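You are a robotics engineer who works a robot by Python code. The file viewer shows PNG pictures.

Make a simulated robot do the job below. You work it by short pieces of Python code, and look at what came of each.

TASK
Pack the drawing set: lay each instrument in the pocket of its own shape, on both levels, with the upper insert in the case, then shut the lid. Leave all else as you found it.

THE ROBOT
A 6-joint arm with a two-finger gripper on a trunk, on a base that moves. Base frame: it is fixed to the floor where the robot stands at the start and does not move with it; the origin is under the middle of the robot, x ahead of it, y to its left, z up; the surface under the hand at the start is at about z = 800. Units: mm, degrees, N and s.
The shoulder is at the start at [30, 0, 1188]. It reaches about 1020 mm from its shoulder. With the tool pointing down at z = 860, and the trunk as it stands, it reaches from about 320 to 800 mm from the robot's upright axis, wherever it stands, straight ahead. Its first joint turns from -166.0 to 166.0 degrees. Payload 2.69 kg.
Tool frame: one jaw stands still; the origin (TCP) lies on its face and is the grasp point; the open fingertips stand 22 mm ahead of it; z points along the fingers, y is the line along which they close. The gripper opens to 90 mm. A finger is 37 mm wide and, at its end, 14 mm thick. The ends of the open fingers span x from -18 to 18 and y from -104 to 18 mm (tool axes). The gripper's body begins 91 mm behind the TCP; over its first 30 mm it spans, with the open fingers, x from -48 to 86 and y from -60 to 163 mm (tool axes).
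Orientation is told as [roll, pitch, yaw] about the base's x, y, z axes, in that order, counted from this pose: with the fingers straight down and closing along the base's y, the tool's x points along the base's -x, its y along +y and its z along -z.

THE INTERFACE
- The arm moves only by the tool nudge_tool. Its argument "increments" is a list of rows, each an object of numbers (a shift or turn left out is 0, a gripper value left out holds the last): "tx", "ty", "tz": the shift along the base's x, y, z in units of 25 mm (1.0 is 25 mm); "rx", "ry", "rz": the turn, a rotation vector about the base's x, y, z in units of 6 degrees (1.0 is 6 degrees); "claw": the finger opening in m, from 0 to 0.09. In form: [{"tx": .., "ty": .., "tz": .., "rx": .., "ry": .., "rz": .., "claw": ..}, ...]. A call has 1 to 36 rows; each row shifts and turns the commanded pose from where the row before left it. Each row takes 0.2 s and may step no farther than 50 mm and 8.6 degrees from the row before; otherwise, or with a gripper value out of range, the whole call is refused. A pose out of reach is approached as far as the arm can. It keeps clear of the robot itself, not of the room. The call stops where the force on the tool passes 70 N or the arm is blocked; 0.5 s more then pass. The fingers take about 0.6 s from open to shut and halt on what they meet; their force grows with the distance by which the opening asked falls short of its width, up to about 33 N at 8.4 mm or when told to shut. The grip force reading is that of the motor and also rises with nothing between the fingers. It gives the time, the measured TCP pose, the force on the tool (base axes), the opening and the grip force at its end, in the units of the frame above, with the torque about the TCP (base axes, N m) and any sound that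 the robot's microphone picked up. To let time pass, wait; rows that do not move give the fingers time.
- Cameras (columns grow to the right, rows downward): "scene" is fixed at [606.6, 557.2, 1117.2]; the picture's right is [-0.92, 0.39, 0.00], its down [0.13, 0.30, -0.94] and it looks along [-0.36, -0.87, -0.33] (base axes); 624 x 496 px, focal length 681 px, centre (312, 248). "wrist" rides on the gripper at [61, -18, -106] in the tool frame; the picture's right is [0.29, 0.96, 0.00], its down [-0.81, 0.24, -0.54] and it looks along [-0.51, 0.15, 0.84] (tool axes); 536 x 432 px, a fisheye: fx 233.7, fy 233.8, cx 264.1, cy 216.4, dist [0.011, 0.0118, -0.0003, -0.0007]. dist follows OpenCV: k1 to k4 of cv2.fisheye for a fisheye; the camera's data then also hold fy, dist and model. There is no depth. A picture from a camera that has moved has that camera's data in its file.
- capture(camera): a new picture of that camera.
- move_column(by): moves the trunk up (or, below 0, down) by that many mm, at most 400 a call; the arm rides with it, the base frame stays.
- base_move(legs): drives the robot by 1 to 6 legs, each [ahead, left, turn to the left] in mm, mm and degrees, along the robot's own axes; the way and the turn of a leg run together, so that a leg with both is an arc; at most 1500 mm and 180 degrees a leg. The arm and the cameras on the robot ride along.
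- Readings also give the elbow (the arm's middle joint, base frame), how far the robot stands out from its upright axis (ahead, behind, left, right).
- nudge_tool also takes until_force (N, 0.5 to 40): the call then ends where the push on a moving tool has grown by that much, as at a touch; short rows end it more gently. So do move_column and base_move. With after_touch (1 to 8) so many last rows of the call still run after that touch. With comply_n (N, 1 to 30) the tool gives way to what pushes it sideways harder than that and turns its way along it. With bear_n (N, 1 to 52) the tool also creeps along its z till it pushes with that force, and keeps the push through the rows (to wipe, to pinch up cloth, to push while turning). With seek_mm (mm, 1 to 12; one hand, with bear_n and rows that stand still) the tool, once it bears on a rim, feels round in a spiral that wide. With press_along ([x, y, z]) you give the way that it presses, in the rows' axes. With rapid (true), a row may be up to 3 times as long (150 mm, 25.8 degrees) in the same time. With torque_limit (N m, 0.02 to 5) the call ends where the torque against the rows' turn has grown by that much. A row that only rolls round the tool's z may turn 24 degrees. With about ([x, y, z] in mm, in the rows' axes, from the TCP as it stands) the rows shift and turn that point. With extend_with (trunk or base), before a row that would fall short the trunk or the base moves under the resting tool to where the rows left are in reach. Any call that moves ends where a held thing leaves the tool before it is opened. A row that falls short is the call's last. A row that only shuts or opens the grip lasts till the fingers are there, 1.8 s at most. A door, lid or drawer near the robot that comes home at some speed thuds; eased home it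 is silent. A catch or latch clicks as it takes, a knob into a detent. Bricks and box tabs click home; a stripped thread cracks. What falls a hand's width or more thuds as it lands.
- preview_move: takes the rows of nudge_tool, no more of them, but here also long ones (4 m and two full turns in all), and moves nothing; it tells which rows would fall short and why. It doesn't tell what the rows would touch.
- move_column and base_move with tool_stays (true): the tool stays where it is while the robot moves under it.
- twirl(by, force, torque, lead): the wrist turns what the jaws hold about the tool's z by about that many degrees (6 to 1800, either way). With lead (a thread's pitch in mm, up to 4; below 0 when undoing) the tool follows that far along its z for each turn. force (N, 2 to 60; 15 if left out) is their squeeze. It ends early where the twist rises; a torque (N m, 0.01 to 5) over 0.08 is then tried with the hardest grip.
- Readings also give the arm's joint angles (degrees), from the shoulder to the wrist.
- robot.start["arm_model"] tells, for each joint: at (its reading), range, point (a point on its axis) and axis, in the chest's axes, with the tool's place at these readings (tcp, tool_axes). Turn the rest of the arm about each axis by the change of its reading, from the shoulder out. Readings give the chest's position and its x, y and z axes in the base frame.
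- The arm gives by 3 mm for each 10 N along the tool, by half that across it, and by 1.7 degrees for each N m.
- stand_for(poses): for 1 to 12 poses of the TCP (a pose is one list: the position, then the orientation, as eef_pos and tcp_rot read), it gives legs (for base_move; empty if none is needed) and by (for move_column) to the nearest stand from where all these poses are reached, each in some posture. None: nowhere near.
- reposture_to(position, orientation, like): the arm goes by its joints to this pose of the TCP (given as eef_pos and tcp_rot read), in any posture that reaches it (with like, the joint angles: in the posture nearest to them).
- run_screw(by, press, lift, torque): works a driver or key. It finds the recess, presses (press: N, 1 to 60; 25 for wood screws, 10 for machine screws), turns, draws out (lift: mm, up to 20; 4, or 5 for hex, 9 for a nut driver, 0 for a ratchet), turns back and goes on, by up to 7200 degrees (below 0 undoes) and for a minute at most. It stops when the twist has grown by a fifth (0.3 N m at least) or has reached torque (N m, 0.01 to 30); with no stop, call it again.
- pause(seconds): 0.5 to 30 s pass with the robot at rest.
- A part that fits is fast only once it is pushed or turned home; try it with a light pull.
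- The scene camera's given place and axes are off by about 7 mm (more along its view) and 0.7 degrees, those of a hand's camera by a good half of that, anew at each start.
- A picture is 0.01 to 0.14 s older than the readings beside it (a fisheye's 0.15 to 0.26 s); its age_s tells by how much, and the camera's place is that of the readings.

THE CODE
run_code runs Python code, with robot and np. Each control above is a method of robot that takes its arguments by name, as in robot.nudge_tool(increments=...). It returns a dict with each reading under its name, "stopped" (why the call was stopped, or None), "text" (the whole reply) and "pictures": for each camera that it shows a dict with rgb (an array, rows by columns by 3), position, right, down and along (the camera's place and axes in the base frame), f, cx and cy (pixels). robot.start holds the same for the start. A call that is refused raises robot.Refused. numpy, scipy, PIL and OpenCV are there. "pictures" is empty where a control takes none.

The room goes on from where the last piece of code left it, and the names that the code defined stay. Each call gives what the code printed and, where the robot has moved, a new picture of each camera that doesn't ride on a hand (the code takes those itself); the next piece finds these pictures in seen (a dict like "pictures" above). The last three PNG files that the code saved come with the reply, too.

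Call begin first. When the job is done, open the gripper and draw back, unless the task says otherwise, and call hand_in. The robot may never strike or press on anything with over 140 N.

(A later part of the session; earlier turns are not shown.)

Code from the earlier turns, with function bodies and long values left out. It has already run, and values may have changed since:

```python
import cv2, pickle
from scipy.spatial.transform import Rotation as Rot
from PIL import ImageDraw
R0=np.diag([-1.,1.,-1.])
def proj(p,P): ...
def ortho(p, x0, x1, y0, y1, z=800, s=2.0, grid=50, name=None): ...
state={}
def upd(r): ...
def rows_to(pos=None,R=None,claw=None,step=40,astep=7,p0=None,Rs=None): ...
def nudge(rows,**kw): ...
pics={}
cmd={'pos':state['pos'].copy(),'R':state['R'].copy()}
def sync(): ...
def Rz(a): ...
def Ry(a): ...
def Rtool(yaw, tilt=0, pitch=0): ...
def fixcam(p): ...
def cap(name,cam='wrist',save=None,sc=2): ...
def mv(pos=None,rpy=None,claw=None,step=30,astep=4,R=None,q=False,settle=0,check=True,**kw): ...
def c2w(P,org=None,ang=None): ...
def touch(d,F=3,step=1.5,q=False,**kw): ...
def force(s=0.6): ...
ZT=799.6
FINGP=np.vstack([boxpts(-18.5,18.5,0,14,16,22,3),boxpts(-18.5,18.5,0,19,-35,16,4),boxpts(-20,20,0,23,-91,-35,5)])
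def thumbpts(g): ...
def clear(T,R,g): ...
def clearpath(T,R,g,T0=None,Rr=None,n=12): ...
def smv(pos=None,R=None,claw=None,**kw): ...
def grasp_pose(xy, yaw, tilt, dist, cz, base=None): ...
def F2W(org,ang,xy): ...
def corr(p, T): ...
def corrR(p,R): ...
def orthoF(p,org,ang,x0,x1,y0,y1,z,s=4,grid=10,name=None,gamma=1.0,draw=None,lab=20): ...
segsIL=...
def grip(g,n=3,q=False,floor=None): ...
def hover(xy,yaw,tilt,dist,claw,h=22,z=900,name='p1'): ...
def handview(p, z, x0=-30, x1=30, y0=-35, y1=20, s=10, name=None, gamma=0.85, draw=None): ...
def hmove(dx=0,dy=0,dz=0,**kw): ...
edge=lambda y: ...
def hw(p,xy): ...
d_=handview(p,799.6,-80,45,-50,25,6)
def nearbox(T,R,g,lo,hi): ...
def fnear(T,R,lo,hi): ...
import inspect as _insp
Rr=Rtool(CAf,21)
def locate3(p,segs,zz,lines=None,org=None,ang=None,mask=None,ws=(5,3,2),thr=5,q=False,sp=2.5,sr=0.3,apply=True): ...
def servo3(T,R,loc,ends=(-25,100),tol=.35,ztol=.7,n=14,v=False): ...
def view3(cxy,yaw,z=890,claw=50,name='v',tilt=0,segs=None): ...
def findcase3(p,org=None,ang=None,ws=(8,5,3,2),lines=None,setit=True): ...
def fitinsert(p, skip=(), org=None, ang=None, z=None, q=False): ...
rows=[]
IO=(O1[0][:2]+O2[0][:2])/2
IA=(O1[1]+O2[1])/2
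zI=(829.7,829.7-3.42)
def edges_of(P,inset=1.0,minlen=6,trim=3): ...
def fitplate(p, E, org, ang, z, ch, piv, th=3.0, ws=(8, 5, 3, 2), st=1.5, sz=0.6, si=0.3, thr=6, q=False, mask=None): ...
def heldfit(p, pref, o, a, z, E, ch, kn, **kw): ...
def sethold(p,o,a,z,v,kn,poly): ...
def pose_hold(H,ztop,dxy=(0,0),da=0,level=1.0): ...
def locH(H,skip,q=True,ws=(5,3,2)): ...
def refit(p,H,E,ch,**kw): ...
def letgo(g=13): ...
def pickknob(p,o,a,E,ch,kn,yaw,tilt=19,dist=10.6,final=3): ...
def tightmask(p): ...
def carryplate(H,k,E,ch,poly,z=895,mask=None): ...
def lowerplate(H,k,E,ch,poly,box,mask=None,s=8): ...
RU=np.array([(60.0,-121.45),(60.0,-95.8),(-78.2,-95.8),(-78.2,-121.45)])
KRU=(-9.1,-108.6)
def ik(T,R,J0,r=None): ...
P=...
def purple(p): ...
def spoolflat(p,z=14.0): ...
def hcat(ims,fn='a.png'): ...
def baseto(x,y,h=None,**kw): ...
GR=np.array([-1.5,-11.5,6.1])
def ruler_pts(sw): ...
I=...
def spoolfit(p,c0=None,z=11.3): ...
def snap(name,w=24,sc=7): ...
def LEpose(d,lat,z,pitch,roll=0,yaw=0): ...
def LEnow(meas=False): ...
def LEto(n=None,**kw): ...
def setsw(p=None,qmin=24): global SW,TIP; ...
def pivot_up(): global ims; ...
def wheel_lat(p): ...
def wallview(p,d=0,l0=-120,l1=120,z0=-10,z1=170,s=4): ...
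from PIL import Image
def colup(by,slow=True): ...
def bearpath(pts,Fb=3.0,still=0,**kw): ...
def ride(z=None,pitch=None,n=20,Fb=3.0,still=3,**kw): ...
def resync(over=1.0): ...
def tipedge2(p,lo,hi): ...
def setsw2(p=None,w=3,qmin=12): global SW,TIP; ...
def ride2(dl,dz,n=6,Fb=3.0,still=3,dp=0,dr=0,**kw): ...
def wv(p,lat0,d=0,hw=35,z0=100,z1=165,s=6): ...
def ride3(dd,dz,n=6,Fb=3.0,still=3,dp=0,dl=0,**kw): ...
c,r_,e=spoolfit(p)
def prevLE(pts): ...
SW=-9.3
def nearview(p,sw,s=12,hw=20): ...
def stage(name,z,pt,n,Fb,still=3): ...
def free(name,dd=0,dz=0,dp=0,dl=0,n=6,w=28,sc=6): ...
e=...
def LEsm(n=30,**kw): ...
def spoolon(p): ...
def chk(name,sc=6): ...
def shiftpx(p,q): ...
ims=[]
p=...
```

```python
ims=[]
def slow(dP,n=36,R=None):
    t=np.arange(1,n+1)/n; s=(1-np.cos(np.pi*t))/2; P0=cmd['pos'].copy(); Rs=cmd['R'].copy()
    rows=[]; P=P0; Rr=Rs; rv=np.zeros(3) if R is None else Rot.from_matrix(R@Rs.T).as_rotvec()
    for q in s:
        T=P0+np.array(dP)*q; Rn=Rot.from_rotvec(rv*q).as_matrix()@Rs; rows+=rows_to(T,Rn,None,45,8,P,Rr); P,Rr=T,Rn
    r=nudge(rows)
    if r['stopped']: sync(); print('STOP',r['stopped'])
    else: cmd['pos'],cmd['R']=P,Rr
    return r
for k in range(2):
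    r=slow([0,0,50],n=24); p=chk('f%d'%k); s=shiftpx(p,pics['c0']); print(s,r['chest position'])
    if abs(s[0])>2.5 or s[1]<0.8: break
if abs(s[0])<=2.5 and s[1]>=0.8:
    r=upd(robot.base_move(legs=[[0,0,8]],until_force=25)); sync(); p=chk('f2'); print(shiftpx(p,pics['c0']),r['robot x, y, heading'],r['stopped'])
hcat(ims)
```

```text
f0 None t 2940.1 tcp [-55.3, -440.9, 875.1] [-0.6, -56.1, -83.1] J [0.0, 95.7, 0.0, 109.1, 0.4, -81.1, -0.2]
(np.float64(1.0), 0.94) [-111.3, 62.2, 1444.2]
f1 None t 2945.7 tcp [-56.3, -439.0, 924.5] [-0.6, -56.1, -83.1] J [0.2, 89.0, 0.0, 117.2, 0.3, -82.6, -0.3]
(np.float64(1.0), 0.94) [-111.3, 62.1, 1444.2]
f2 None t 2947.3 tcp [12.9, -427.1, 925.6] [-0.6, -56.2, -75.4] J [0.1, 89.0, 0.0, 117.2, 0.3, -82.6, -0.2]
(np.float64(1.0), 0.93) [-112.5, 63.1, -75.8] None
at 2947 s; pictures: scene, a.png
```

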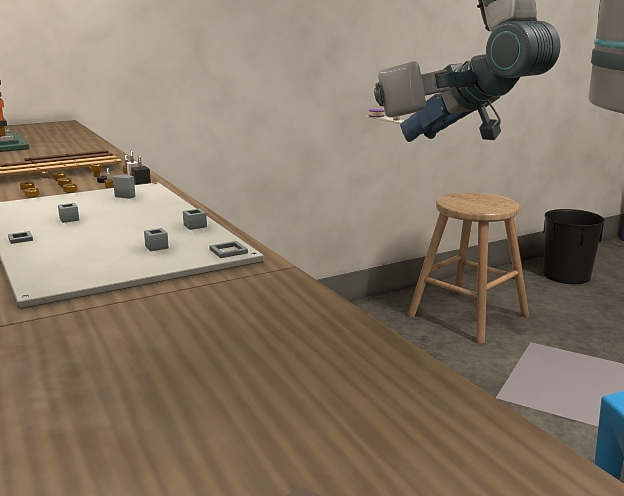

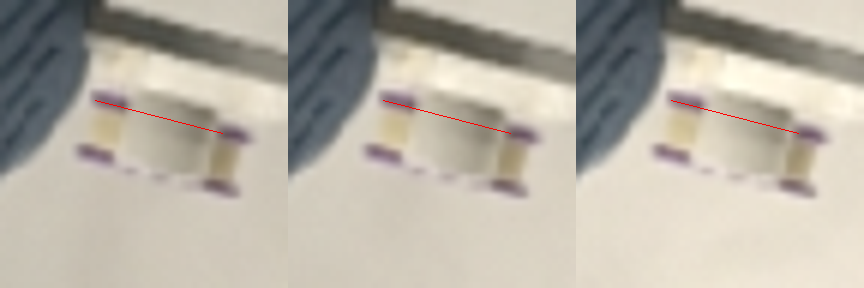

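```python
ims=[]
for k,t in enumerate([34,36]):
    r=upd(robot.base_move(legs=[[0,0,t]],until_force=25)); sync(); p=chk('g%d'%k); s=shiftpx(p,pics['c0']); print(s,r['robot x, y, heading'],r['stopped'])
    if abs(s[0])>3 or r['stopped']: break
hcat(ims)
Image.fromarray(p['rgb']).resize((1072,864),Image.BICUBIC).save('c.png')
```

```text
g0 None t 2952.5 tcp [268.9, -270.0, 925.7] [-0.6, -56.2, -40.9] J [0.1, 89.0, 0.0, 117.2, 0.3, -82.6, -0.3]
(np.float64(1.0), 0.92) [-113.2, 64.5, -41.1] None
g1 None t 2957.9 tcp [394.2, 19.3, 926.7] [-0.6, -56.2, -4.7] J [0.1, 89.0, 0.0, 117.2, 0.3, -82.6, -0.3]
(np.float64(1.0), 0.9) [-111.4, 66.2, -5.1] None
at 2958 s; pictures: scene, a.png, c.png
```

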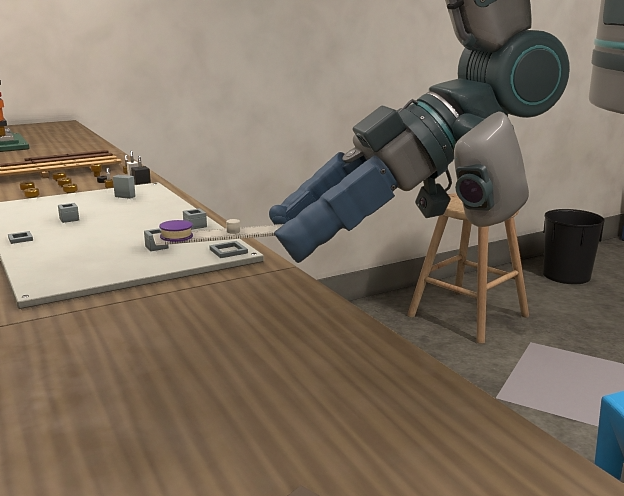

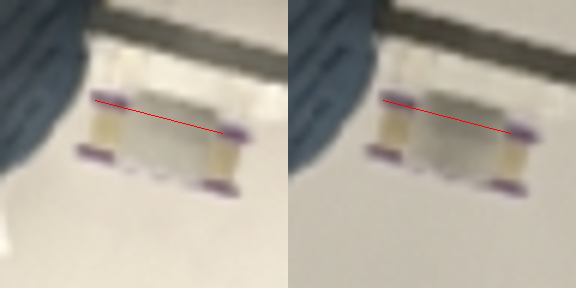

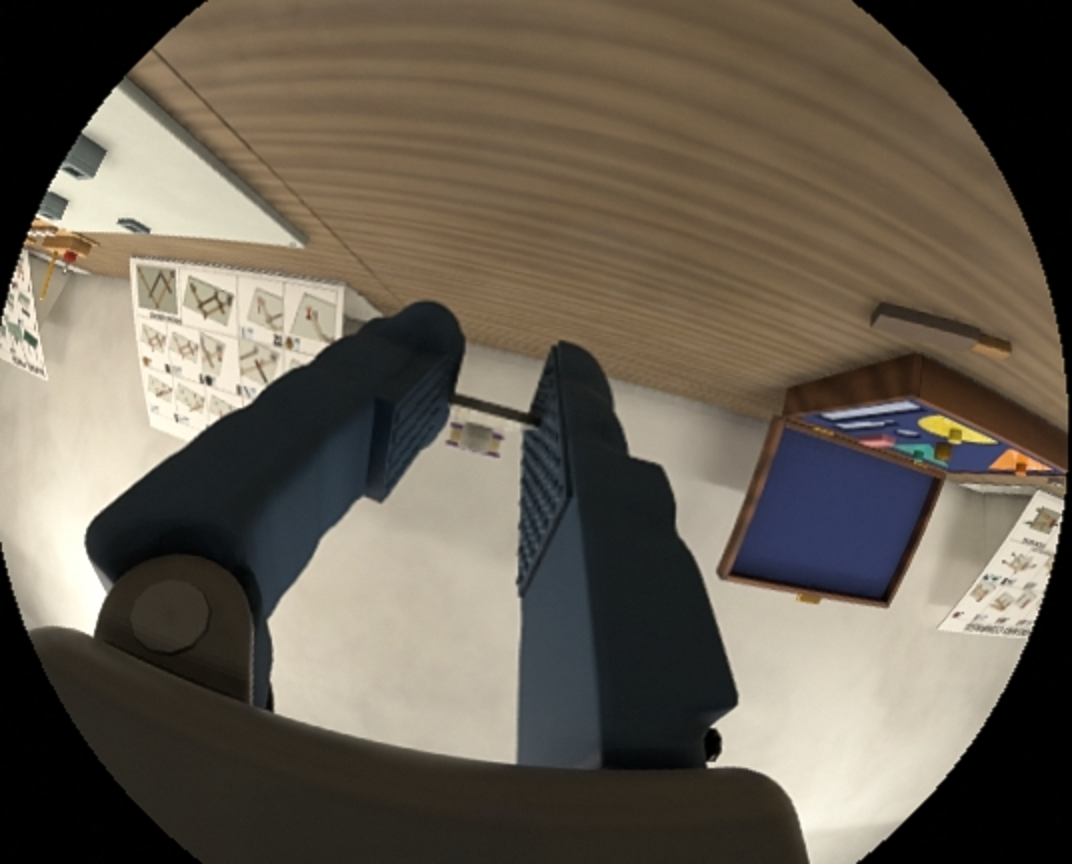

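```python
def LEw(meas=False):
    P,R=(state['pos'],state['R']) if meas else (cmd['pos'],cmd['R']); return P+R@ruler_pts(SW)[1]
def poseLE(Q,yaw,pitch):
    R=Rz(yaw)@Ry(pitch)@R0; return np.array(Q,float)-R@ruler_pts(SW)[1],R
def goLE(Q,yaw,pitch,n=20,**kw):
    Q0=LEw(); e=Rot.from_matrix(cmd['R']@R0.T).as_euler('ZYX',degrees=True); t=np.arange(1,n+1)/n; s=(1-np.cos(np.pi*t))/2
    rows=[]; P,Rr=cmd['pos'],cmd['R']
    for q in s:
        T,R=poseLE(Q0+(np.array(Q)-Q0)*q,e[0]+(yaw-e[0])*q,e[1]+(pitch-e[1])*q); rows+=rows_to(T,R,None,45,8,P,Rr); P,Rr=T,R
    r=nudge(rows,**kw)
    if r['stopped']: sync(); print('STOP',r['stopped'])
    else: cmd['pos'],cmd['R']=P,Rr
    if 'out of reach' in r['text']: print('REACH',[l_ for l_ in r['text'].split('\n') if 'out of reach' in l_])
    return r
Q=LEw(); print(Q,ZT)
ims=[]
r=goLE([Q[0],Q[1],ZT+48],-5,-55,n=30); chk('h0'); print(r['ft_force'])
r=goLE([Q[0],Q[1],ZT+20],-5,-44,n=18); chk('h1'); print(r['ft_force'])
hcat(ims)
```

```text
[521.84268491  -3.83589346 930.98118565] 799.6
h0 None t 2964.3 tcp [392.7, 17.4, 845.0] [0.0, -55.1, -5.1] J [0.7, 99.3, 0.0, 104.5, -0.6, -79.2, -0.3]
[-0.3, 0.2, -0.3]
h1 (np.int64(9), np.float64(19.7), np.float64(40.2), np.float64(15.6)) t 2968.2 tcp [394.2, 17.3, 841.6] [0.1, -44.2, -5.2] J [0.7, 93.9, 0.0, 106.3, -0.6, -64.6, -0.2]
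[0.4, -0.2, -0.4]
at 2968 s; pictures: scene, a.png
```

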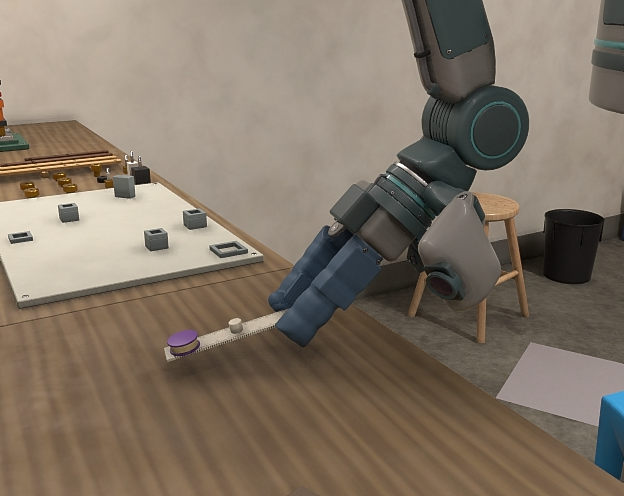

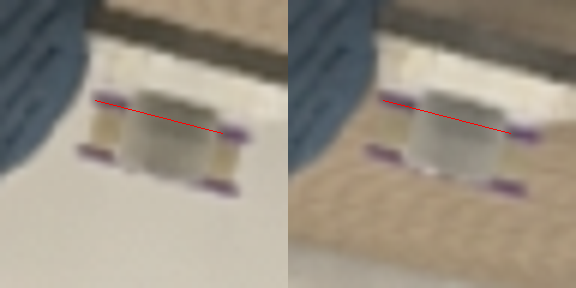

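```python
ims=[]
r=goLE([Q[0],Q[1],ZT+5],-5,-36,n=16); chk('h2'); print(r['ft_force'])
r=goLE([Q[0],Q[1],ZT+4.5],-5,-24,n=20); chk('h3'); print(r['ft_force'])
hcat(ims)
```

```text
h2 (np.int64(14), np.float64(15.6), np.float64(40.3), np.float64(14.4)) t 2971.7 tcp [399.3, 19.0, 844.0] [0.1, -36.3, -5.1] J [0.5, 89.7, 0.0, 106.5, -0.4, -52.6, -0.1]
[-0.1, 0.2, -0.3]
h3 (np.int64(42), np.float64(15.6), np.float64(39.3), np.float64(17.7)) t 2976.1 tcp [411.2, 16.3, 867.9] [0.1, -24.1, -5.0] J [0.5, 81.8, 0.0, 105.9, -0.6, -32.0, 0.1]
[-1.0, 0.4, 1.1]
at 2976 s; pictures: scene, a.png
```

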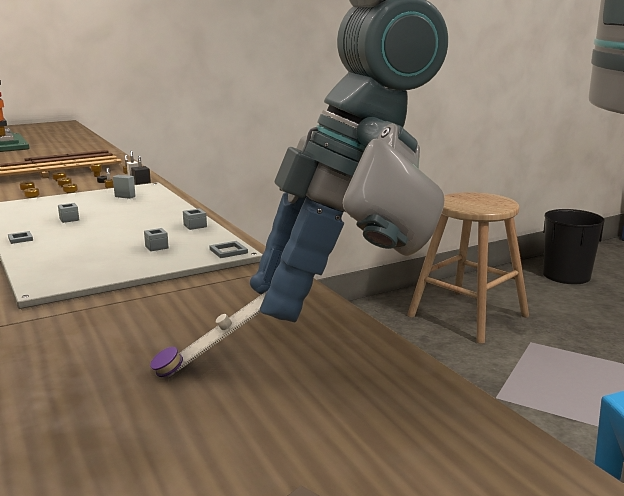

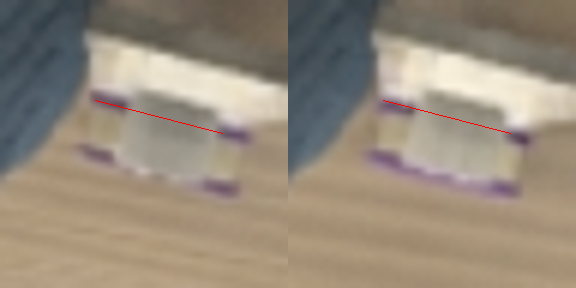

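```python
ims=[]
f_=np.array([np.cos(np.radians(-5)),np.sin(np.radians(-5)),0])
r=goLE(np.array([Q[0],Q[1],ZT+4.5])-f_*45,-5,-22,n=24); chk('h4'); print(r['ft_force'])
r=goLE(np.array([Q[0],Q[1],ZT+40])-f_*70,-5,-22,n=8); p=chk('h5')
hcat(ims)
t=prevLE if False else None
Qr=np.array([237+138*np.cos(np.radians(5.4)),75+138*np.sin(np.radians(5.4)),ZT+3]); T,R=poseLE(Qr,5.4,-54); print(T,ik(T,R,state['r']['joint angles']))
print(RU if not hasattr(RU,'shape') else (RU.shape,RU.min(0),RU.max(0)),KRU,GR,ruler_pts(SW))
```

```text
h4 (np.int64(91), np.float64(15.0), np.float64(35.1), np.float64(25.5)) t 2981.2 tcp [368.3, 19.1, 871.0] [-0.3, -22.3, -4.7] J [0.5, 81.4, 0.0, 112.0, 0.0, -35.8, -0.7]
[0.1, -0.4, 1.1]
h5 (np.int64(171), np.float64(15.0), np.float64(34.2), np.float64(21.2)) t 2983.1 tcp [343.3, 22.4, 907.5] [-0.3, -22.2, -4.8] J [0.4, 76.8, 0.0, 119.8, 0.1, -38.9, -0.6]
[244.59859774  87.26954389 803.35235837] (array([ -7.46841282, 113.4906164 ,   0.        , 108.74042488,  -2.44537036, -96.26269236,  -1.92764761]), np.float64(2.2279706906345405e-05))
((4, 2), array([ -78.2 , -121.45]), array([ 60. , -95.8])) (-9.1, -108.6) [ -1.5 -11.5   6.1] (array([-72.94952136, -11.5       , 106.79024728]), array([-75.38047652, -11.5       , 105.03231355]), array([-0.58597791,  0.        ,  0.81031839]), array([-0.81031839,  0.        , -0.58597791]))
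at 2983 s; pictures: scene, a.png
```

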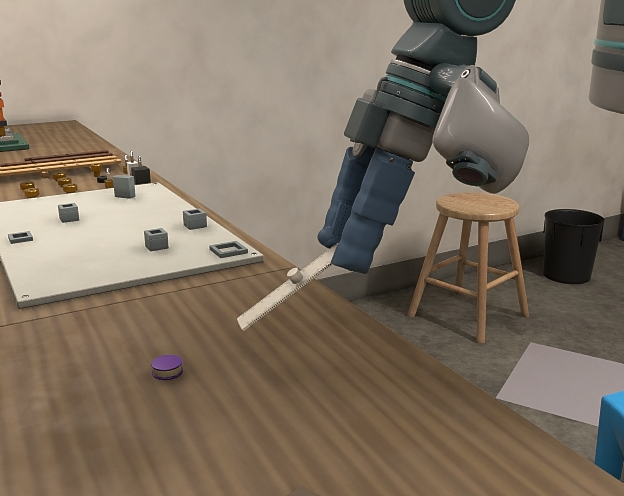

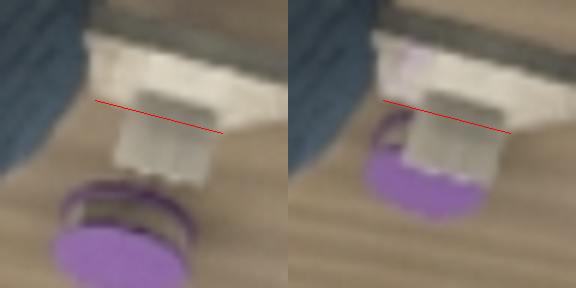

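```python
p=cap('fl'); c,r_,e=spoolfit(p,spoolflat(p,ZT+11.3)[2],ZT+11.3); SPOOL=c.copy(); print('spool',c,r_,e)
yR=6.0; fR=np.array([np.cos(np.radians(yR)),np.sin(np.radians(yR)),0])
Qr=np.array([238,75,0])+138*fR
rows=[];P,Rr=cmd['pos'],cmd['R']
for z,pt in ((ZT+60,-30),(ZT+50,-53),(ZT+3,-53)):
    T,R=poseLE([Qr[0],Qr[1],z],yR,pt); rows+=rows_to(T,R,None,45,8,P,Rr); P,Rr=T,R
print(robot.preview_move(increments=rows)['text'])
r=goLE([Qr[0],Qr[1],ZT+70],yR,-25,n=14); p=cap('fl')
I=Image.fromarray(p['rgb']).resize((1072,864),Image.BICUBIC); d_=ImageDraw.Draw(I)
E_=np.array([[edge(y),y,ZT] for y in np.arange(-100,300,10.)]); d_.line([tuple(x) for x in (proj(p,E_)+.5)*2],fill=(255,0,0)); I.save('a.png')
```

```text
Traceback (most recent call last):
  File "code435", line 1, in <module>
    p=cap('fl'); c,r_,e=spoolfit(p,spoolflat(p,ZT+11.3)[2],ZT+11.3); SPOOL=c.copy(); print('spool',c,r_,e)
                        ~~~~~~~~^^^^^^^^^^^^^^^^^^^^^^^^^^^^^^^^^^^
  File "code355", line 19, in spoolfit
    E=np.array(E); so=least_squares(lambda x:np.r_[np.linalg.norm(E-x[:2],axis=1)-x[2],(x[2]-14.3)*3],np.r_[c,14.3],loss='soft_l1',f_scale=.4); c=so.x[:2]
                      ~~~~~~~~~~~~~^^^^^^^^^^^^^^^^^^^^^^^^^^^^^^^^^^^^^^^^^^^^^^^^^^^^^^^^^^^^^^^^^^^^^^^^^^^^^^^^^^^^^^^^^^^^^^^^^^^^^^^^^^^
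  File "code355", line 19, in <lambda>
    E=np.array(E); so=least_squares(lambda x:np.r_[np.linalg.norm(E-x[:2],axis=1)-x[2],(x[2]-14.3)*3],np.r_[c,14.3],loss='soft_l1',f_scale=.4); c=so.x[:2]
                                                                  ~^~~~~~
ValueError: operands could not be broadcast together with shapes (0,) (2,)
at 2983 s; pictures: none, as the robot has not moved
```

```python
yR=6.0; fR=np.array([np.cos(np.radians(yR)),np.sin(np.radians(yR)),0])
Qr=np.array([238,75,0])+138*fR
rows=[];P,Rr=cmd['pos'],cmd['R']
for z,pt in ((ZT+70,-25),(ZT+50,-53),(ZT+3,-53)):
    T,R=poseLE([Qr[0],Qr[1],z],yR,pt); rows+=rows_to(T,R,None,45,8,P,Rr); P,Rr=T,R
print(robot.preview_move(increments=rows)['text'])
r=goLE([Qr[0],Qr[1],ZT+70],yR,-25,n=14); p=cap('fl')
I=Image.fromarray(p['rgb']).resize((1072,864),Image.BICUBIC); d_=ImageDraw.Draw(I)
E_=np.array([[edge(y),y,ZT] for y in np.arange(-100,300,10.)]); d_.line([tuple(x) for x in (proj(p,E_)+.5)*2],fill=(255,0,0)); I.save('a.png')
```

```text
would fall short: row 6, 7 (row 6: the arm would meet the robot's body; short by 20.0 mm and 7.0 degrees; no clear posture reaches the last pose from here; it does with the base 0.0 mm ahead and 100.0 to the left; it does with the tool turned by [-9.0, -1.0, -12.0] degrees about the base axes; with extend_with the robot looks for a place from which the rows are in reach)
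at 2986 s; pictures: scene, a.png
```

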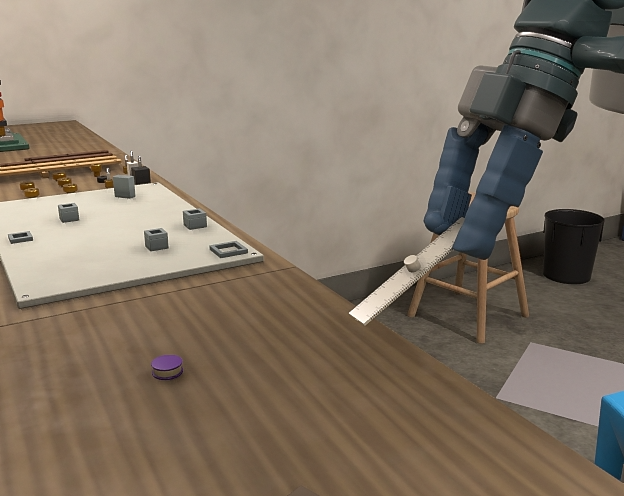

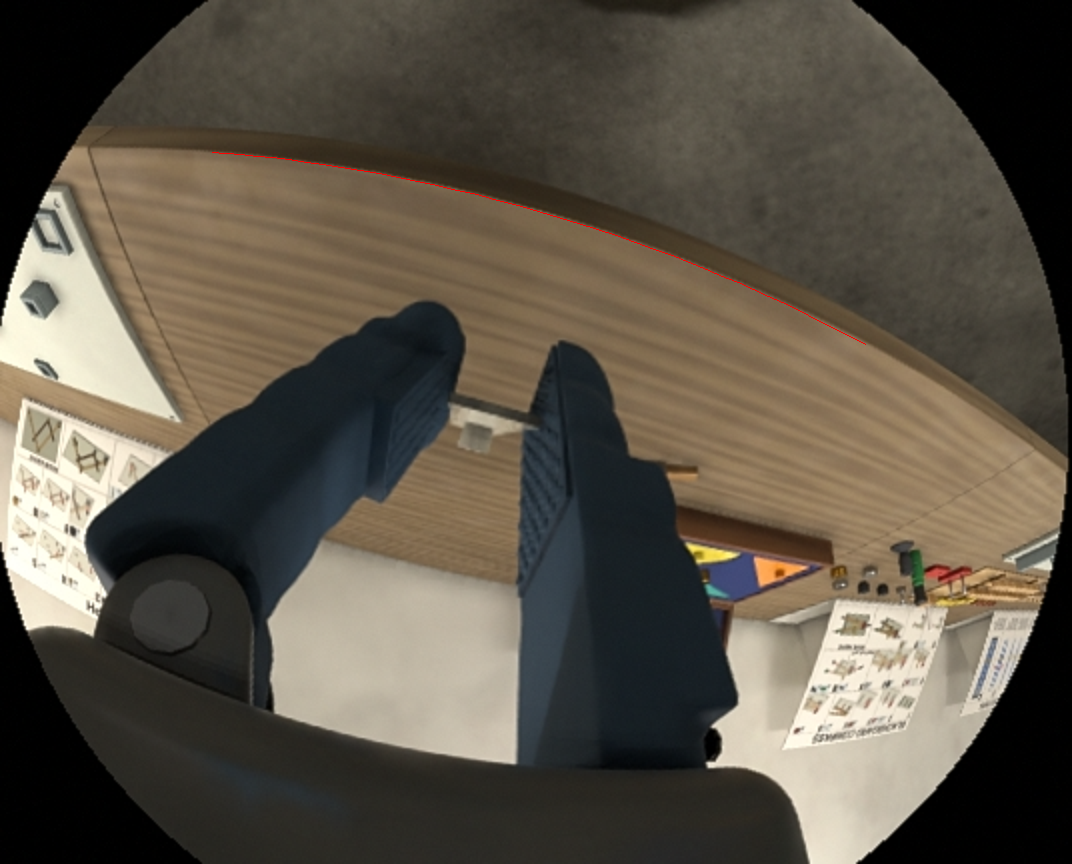

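```python
baseto(-140,225,0)
rows=[];P,Rr=cmd['pos'],cmd['R']
for z,pt in ((ZT+70,-25),(ZT+50,-53),(ZT+3,-54.5)):
    T,R=poseLE([Qr[0],Qr[1],z],yR,pt); rows+=rows_to(T,R,None,45,8,P,Rr); P,Rr=T,R
t=robot.preview_move(increments=rows)['text']; print(t)
if 'every row' in t:
    r=goLE([Qr[0],Qr[1],ZT+70],yR,-25,n=12); r=goLE([Qr[0],Qr[1],ZT+45],yR,-52.5,n=16); print(r['joint angles'],r['eef_pos'],r['tcp_rot'],LEw(True))
    p=setsw2(w=2)
    I=Image.fromarray(p['rgb']).resize((1072,864),Image.BICUBIC); d_=ImageDraw.Draw(I)
    d_.line([tuple(x) for x in (proj(p,E_)+.5)*2],fill=(255,0,0)); I.save('a.png')
    T,R=poseLE([Qr[0],Qr[1],ZT+3],yR,-53)
    Pts=np.r_[FINGP,thumbpts(23),thumbpts(33)]@R.T+T; m=Pts[:,2]<ZT+3; print('clear of the edge',(edge(Pts[m,1])-Pts[m,0]).min())
```

```text
base [-139.9, 218.4, 0.1] tcp [230.5, 272.3, 931.4] [0.0, -25.0, 10.7] None
every row is in reach
[41.9, 100.5, 0.0, 112.2, -37.5, -76.9, -24.3] [245.3, 90.2, 849.3] [0.4, -52.5, 6.0] [374.99532933  93.00576189 845.11641561]
swivel -10.5 49 gap 22.6
clear of the edge 9.123172277169601
at 2995 s; pictures: scene, a.png
```

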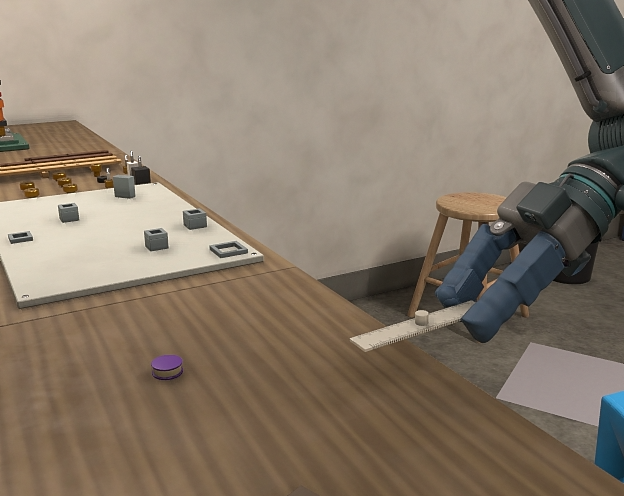

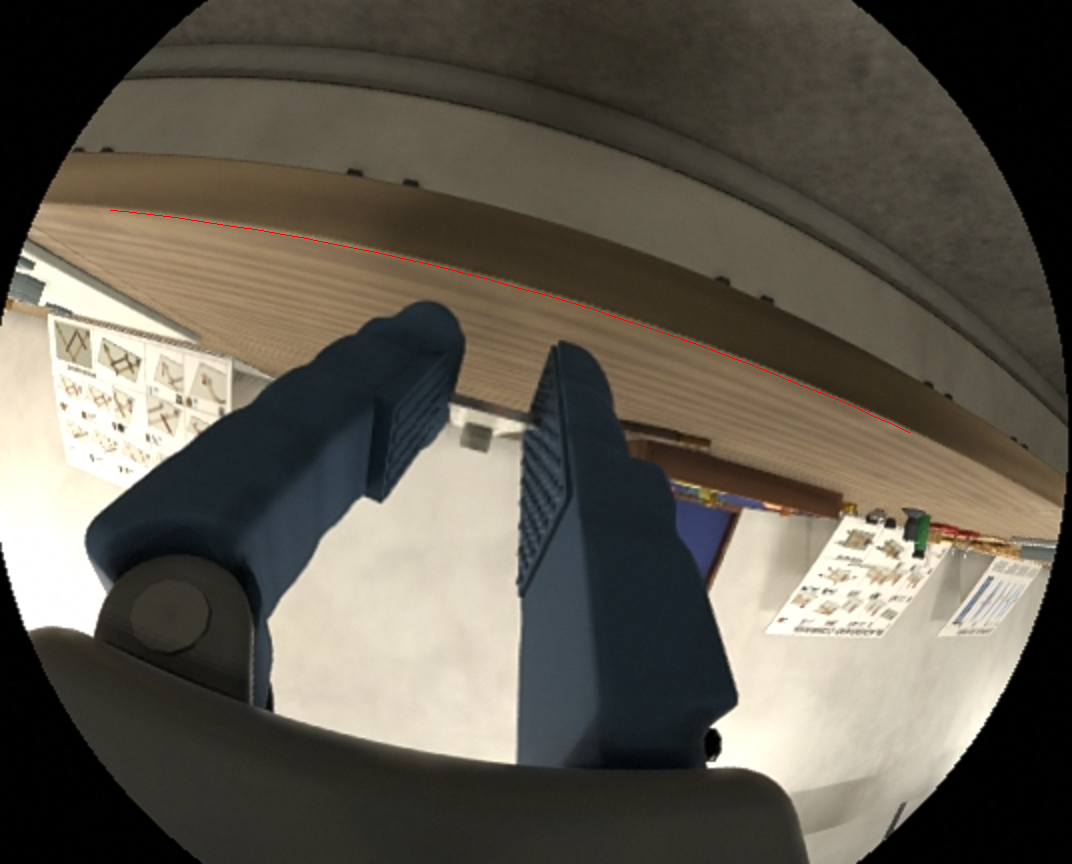

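```python
r=goLE([Qr[0]+1,Qr[1],ZT+12],yR,-53.8,n=12); print(r['ft_force'])
r=touch([0,0,-16],F=1.5,step=1); print(LEw(True)-[0,0,ZT],r['torque'])
for k in range(3):
    force(0.5); r=state['r']; print(r['mean force'],r['torque'],r['eef_pos'])
    if r['mean force'][2]>2.5: break
    r=slow([0,0,-1],n=2)
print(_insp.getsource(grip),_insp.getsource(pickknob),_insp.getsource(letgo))
```

```text
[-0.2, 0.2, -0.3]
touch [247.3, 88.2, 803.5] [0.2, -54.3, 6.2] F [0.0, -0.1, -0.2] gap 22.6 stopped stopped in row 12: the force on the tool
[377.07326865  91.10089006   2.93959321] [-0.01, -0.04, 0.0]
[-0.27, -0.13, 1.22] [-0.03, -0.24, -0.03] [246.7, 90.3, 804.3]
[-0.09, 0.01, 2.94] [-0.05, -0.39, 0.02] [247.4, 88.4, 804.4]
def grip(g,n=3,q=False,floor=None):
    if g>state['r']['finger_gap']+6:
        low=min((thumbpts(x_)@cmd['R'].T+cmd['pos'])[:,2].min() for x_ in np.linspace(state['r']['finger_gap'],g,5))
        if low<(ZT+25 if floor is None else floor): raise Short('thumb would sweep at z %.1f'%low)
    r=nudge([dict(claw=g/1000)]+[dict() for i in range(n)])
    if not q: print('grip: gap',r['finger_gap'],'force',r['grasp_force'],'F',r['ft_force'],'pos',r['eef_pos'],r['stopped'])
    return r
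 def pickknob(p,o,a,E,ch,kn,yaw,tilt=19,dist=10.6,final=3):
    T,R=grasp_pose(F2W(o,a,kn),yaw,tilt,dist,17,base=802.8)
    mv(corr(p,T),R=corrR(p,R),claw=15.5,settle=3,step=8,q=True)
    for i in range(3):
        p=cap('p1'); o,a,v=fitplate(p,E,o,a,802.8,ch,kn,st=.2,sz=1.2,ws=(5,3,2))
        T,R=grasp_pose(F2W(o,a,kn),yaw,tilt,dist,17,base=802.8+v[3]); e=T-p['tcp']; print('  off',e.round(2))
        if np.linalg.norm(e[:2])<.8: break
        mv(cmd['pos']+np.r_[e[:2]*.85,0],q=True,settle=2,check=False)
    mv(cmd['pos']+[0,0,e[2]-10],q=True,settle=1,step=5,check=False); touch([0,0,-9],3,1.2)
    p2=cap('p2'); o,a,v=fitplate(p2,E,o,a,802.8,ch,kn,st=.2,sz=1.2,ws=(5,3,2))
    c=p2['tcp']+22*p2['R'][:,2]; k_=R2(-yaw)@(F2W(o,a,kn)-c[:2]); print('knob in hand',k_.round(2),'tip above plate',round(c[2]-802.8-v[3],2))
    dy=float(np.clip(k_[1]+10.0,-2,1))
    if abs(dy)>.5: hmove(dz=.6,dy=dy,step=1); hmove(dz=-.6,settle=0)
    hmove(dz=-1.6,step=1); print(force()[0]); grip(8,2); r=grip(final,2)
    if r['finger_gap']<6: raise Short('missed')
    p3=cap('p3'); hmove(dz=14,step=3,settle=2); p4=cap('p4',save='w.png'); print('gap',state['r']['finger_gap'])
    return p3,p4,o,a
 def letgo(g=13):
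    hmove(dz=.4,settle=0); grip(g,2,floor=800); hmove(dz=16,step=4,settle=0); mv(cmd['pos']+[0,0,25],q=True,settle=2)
at 3003 s; pictures: scene
```

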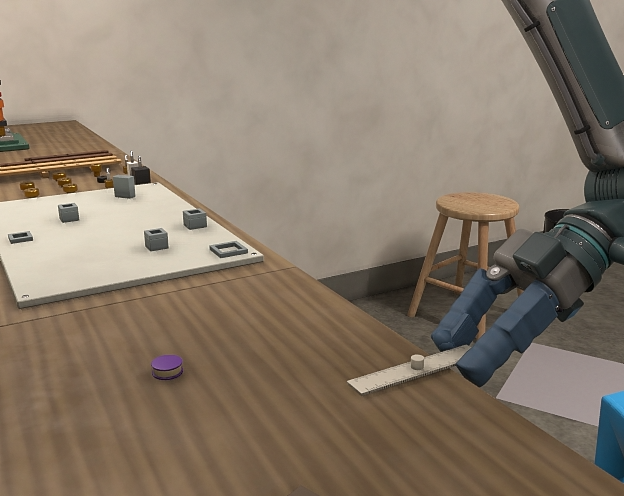

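```python
r=slow([0,0,0.5],n=1)
r=nudge([dict(claw=0.0235),dict(),dict(claw=0.027),dict(),dict(claw=0.033),dict(),dict()]); print(r['finger_gap'],r['grasp_force'],r['ft_force'])
lR=np.array([-fR[1],fR[0],0])
r=slow(lR*4,n=3); r=slow(-fR*45+[0,0,6],n=12); print(r['eef_pos'],r['ft_force'],r['stopped'],[l_ for l_ in r['text'].split('\n') if 'out of reach' in l_])
p=cap('fl',save='a.png')
```

```text
32.8 0.1 [-0.9, 0.1, -0.5]
[200.9, 87.8, 810.6] [-0.2, 0.5, -0.8] None []
at 3009 s; pictures: scene, a.png
```

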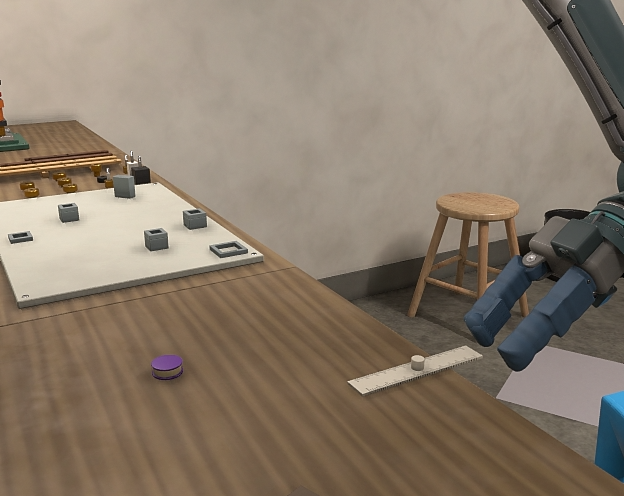

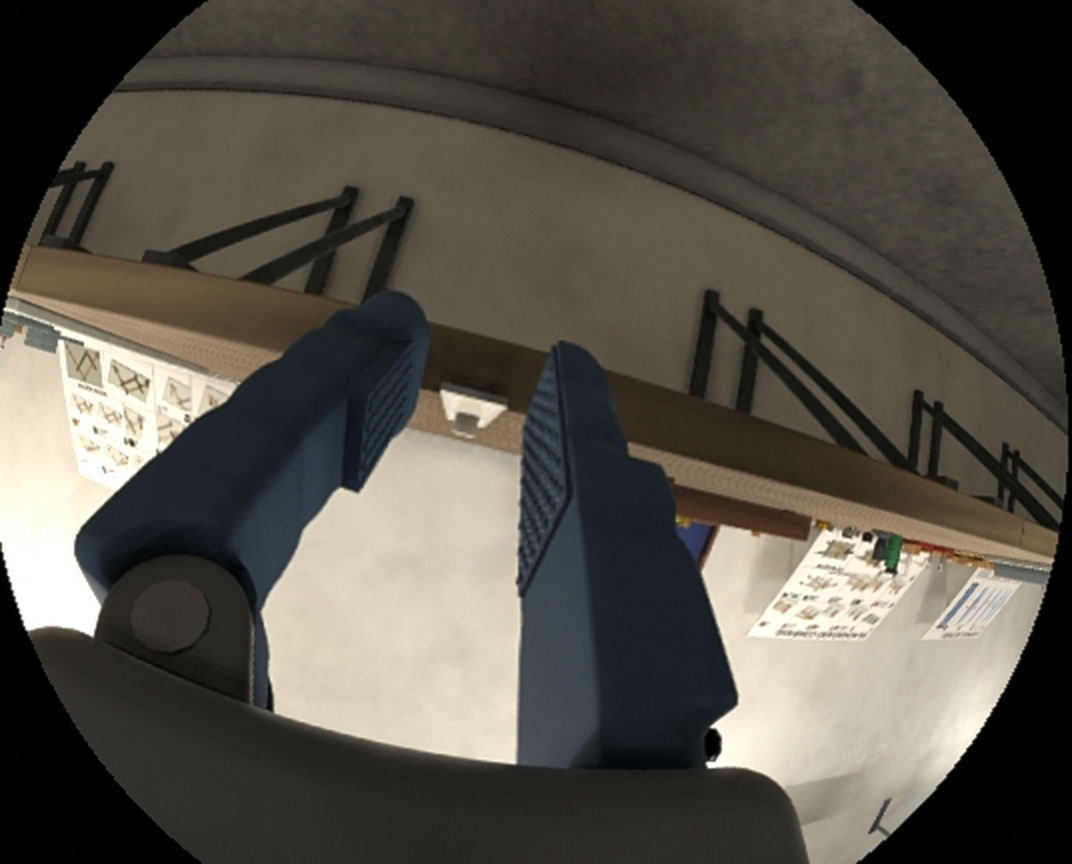

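```python
r=slow([10,0,110],n=8)
r=slow([110,30,40],n=14,R=Rtool(5,0,0)); print(r['eef_pos'],r['tcp_rot'],r['joint angles'],r['chest position'])
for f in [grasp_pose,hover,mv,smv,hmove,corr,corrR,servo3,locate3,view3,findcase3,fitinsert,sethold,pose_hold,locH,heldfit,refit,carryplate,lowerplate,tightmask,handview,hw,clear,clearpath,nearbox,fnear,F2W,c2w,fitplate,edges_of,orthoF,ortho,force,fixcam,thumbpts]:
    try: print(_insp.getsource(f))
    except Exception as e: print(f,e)
```

```text
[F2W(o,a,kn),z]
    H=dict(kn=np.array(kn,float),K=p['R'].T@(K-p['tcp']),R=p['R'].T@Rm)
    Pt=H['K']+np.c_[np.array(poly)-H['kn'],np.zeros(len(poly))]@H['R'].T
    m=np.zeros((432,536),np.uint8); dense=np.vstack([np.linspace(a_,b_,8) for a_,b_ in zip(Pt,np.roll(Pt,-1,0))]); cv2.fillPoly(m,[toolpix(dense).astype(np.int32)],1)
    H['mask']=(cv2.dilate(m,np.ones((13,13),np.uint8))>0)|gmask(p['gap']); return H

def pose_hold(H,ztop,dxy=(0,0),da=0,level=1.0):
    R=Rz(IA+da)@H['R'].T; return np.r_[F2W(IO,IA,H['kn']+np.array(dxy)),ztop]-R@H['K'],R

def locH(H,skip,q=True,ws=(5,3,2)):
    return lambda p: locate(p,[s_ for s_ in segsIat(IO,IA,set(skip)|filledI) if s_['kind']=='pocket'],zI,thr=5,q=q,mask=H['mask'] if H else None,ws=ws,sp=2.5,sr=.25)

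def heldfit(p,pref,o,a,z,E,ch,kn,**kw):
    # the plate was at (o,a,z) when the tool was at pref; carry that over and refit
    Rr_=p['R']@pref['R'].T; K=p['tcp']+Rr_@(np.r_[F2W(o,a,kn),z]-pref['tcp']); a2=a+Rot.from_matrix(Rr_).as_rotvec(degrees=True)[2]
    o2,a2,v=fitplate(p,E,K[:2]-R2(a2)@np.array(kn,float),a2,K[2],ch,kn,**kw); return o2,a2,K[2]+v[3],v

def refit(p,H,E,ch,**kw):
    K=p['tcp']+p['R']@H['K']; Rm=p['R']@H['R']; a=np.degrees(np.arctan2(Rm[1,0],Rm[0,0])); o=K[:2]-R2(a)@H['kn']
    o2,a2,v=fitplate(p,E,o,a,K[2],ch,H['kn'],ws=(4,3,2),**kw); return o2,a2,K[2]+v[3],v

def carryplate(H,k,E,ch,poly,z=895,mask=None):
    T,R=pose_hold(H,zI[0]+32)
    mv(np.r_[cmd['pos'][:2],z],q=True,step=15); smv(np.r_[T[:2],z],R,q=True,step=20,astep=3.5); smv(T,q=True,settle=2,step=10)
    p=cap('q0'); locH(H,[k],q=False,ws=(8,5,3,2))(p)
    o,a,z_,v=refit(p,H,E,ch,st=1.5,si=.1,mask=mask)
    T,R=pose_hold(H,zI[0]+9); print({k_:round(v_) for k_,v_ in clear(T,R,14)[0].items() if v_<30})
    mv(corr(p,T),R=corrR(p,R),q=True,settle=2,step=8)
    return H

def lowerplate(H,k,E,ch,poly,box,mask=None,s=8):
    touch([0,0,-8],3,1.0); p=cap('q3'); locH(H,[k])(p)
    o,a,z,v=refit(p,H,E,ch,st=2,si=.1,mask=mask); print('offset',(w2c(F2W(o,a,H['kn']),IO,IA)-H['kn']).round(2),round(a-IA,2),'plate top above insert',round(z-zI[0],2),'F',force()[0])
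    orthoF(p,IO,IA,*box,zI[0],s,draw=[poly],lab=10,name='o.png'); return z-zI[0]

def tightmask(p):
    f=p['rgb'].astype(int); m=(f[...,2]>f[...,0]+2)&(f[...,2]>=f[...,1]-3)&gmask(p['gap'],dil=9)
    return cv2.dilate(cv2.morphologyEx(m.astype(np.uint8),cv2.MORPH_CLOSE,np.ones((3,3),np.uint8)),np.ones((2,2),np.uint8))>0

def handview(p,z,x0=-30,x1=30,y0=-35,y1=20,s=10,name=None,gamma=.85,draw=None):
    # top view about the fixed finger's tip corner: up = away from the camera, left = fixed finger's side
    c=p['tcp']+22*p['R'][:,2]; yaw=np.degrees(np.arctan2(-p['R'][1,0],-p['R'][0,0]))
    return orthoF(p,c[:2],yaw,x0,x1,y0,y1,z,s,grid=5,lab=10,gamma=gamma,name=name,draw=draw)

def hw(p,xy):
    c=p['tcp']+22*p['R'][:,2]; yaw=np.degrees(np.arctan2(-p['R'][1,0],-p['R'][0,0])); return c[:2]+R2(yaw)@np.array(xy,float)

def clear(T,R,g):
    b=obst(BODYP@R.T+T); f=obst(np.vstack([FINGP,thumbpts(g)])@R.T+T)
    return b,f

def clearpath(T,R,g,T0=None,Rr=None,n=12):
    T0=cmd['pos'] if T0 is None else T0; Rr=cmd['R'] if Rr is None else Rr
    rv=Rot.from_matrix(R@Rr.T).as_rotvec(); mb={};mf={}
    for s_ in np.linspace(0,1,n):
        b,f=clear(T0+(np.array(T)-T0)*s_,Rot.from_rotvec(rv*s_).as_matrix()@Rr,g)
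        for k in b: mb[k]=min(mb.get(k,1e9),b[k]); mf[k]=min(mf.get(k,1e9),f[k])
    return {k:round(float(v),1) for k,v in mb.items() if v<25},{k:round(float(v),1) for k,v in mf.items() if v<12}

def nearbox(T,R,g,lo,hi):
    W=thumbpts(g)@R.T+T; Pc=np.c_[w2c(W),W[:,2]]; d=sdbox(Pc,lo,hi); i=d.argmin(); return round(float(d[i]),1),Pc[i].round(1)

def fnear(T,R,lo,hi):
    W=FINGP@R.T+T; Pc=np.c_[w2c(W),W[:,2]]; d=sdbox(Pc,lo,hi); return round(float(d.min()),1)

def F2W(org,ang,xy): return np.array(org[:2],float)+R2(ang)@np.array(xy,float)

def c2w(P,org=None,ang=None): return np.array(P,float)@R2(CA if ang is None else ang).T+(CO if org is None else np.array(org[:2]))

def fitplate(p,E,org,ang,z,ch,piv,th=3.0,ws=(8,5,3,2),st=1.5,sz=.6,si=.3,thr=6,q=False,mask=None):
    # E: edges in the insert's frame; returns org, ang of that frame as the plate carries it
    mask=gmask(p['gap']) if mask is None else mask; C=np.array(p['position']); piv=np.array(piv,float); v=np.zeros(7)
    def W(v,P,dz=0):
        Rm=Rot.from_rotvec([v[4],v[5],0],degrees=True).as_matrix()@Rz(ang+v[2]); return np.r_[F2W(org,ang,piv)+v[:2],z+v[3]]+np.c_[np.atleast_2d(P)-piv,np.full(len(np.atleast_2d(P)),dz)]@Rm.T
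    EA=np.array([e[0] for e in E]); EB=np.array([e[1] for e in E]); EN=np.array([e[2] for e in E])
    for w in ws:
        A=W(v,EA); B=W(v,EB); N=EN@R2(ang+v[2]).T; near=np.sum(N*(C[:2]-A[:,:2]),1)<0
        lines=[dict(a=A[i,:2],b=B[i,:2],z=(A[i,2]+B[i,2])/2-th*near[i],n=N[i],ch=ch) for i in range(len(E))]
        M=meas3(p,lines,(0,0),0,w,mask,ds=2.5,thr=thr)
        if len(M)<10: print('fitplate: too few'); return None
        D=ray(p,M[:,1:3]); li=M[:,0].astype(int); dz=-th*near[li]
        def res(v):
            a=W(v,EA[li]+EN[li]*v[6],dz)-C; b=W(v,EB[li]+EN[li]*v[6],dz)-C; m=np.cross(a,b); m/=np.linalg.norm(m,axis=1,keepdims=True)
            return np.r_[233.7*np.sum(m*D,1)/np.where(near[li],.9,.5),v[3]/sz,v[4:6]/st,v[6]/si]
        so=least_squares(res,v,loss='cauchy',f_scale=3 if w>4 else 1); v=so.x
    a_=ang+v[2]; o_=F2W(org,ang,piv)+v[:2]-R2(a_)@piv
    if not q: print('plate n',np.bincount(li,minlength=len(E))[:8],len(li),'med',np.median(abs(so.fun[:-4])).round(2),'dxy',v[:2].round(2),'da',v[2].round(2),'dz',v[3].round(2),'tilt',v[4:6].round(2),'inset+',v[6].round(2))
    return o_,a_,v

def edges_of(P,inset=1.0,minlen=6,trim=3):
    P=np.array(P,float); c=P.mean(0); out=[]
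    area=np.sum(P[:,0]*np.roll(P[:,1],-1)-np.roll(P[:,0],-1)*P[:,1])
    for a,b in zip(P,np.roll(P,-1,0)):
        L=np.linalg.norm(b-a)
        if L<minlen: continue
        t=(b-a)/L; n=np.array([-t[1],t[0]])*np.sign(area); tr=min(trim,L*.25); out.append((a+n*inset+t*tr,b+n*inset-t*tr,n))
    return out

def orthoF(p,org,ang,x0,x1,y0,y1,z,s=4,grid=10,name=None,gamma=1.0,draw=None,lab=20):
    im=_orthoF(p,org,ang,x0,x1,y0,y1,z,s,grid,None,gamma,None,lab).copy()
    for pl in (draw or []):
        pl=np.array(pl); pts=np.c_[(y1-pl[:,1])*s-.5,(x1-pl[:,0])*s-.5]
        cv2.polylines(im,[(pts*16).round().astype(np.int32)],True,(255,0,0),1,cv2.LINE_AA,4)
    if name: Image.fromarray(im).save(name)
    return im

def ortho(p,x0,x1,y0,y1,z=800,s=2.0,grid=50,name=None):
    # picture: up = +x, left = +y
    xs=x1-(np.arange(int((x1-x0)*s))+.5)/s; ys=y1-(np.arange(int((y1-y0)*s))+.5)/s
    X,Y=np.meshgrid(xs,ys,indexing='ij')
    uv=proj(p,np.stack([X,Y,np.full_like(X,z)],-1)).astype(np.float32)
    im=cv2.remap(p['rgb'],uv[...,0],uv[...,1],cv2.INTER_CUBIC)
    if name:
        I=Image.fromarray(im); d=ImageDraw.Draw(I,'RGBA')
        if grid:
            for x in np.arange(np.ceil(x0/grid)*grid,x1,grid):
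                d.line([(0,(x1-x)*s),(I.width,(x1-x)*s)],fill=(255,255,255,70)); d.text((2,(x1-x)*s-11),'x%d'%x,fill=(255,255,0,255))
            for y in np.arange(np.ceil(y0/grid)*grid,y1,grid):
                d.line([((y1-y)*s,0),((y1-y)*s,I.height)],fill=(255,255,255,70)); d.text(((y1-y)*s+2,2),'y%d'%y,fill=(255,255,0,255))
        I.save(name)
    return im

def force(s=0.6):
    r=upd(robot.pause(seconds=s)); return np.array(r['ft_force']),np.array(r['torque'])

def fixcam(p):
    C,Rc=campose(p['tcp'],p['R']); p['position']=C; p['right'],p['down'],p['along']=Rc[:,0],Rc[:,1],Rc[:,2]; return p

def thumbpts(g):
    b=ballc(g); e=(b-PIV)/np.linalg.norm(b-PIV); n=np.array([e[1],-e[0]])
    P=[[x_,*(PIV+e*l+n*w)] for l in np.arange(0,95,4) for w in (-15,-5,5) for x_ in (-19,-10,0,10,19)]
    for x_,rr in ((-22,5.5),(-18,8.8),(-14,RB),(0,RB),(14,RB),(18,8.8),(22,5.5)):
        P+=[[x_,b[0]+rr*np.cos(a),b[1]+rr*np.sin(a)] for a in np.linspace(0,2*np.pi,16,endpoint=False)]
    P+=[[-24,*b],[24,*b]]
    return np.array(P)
at 3014 s; pictures: scene
```

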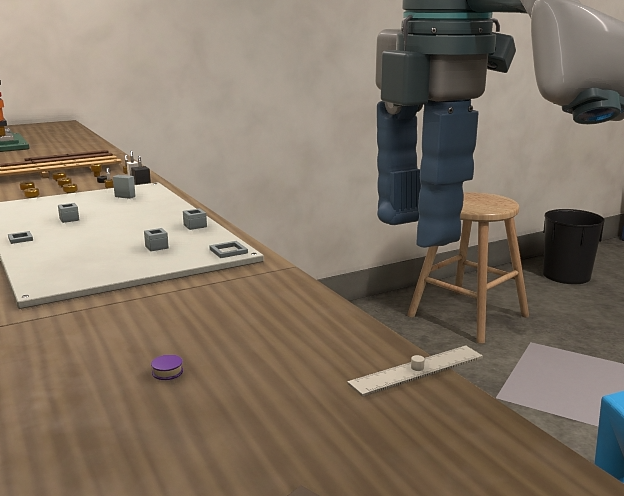

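```python
baseto(-50,300,0)
r=upd(robot.move_column(by=-250,tool_stays=True)); sync(); print(r['eef_pos'],r['tcp_rot'],r['joint angles'],r['chest position'],r['stopped'])
smv([500,400,930],Rtool(5,0,0),claw=50,settle=2)
p=cap('v0',save='w.png')
orthoF(p,IO,IA,-110,110,-140,140,zI[0],4,draw=None,lab=20,name='o.png')
print([ (s_['name']) for s_ in segsIL][::6], set(s_['name'] for s_ in segsIL))
```

```text
base [-53.4, 297.6, -0.7] tcp [407.9, 195.1, 959.8] [0.0, 0.0, 4.8] None
[408.1, 195.4, 960.3] [0.0, 0.0, 4.8] [13.0, 31.2, 0.0, 123.5, -0.1, 25.1, -18.0] [-49.7, 298.2, 1194.1] None
t 3023.3 pos [499.6, 399.7, 928.0] rot [0.0, 0.0, 4.8] err [-0.4 -0.3 -2. ] [ 0.   0.  -0.2] F [1.3, 0.5, 0.4] gap 49.5 grip 0.1 J [-0.2, 30.9, 6.4] stopped None 
['outer', 'tri30', 'eraser', 'sand', 'ruler'] {'ruler', 'sand', 'prot', 'tri45', 'outer', 'tri30', 'eraser'}
at 3023 s; pictures: scene, w.png, o.png
```

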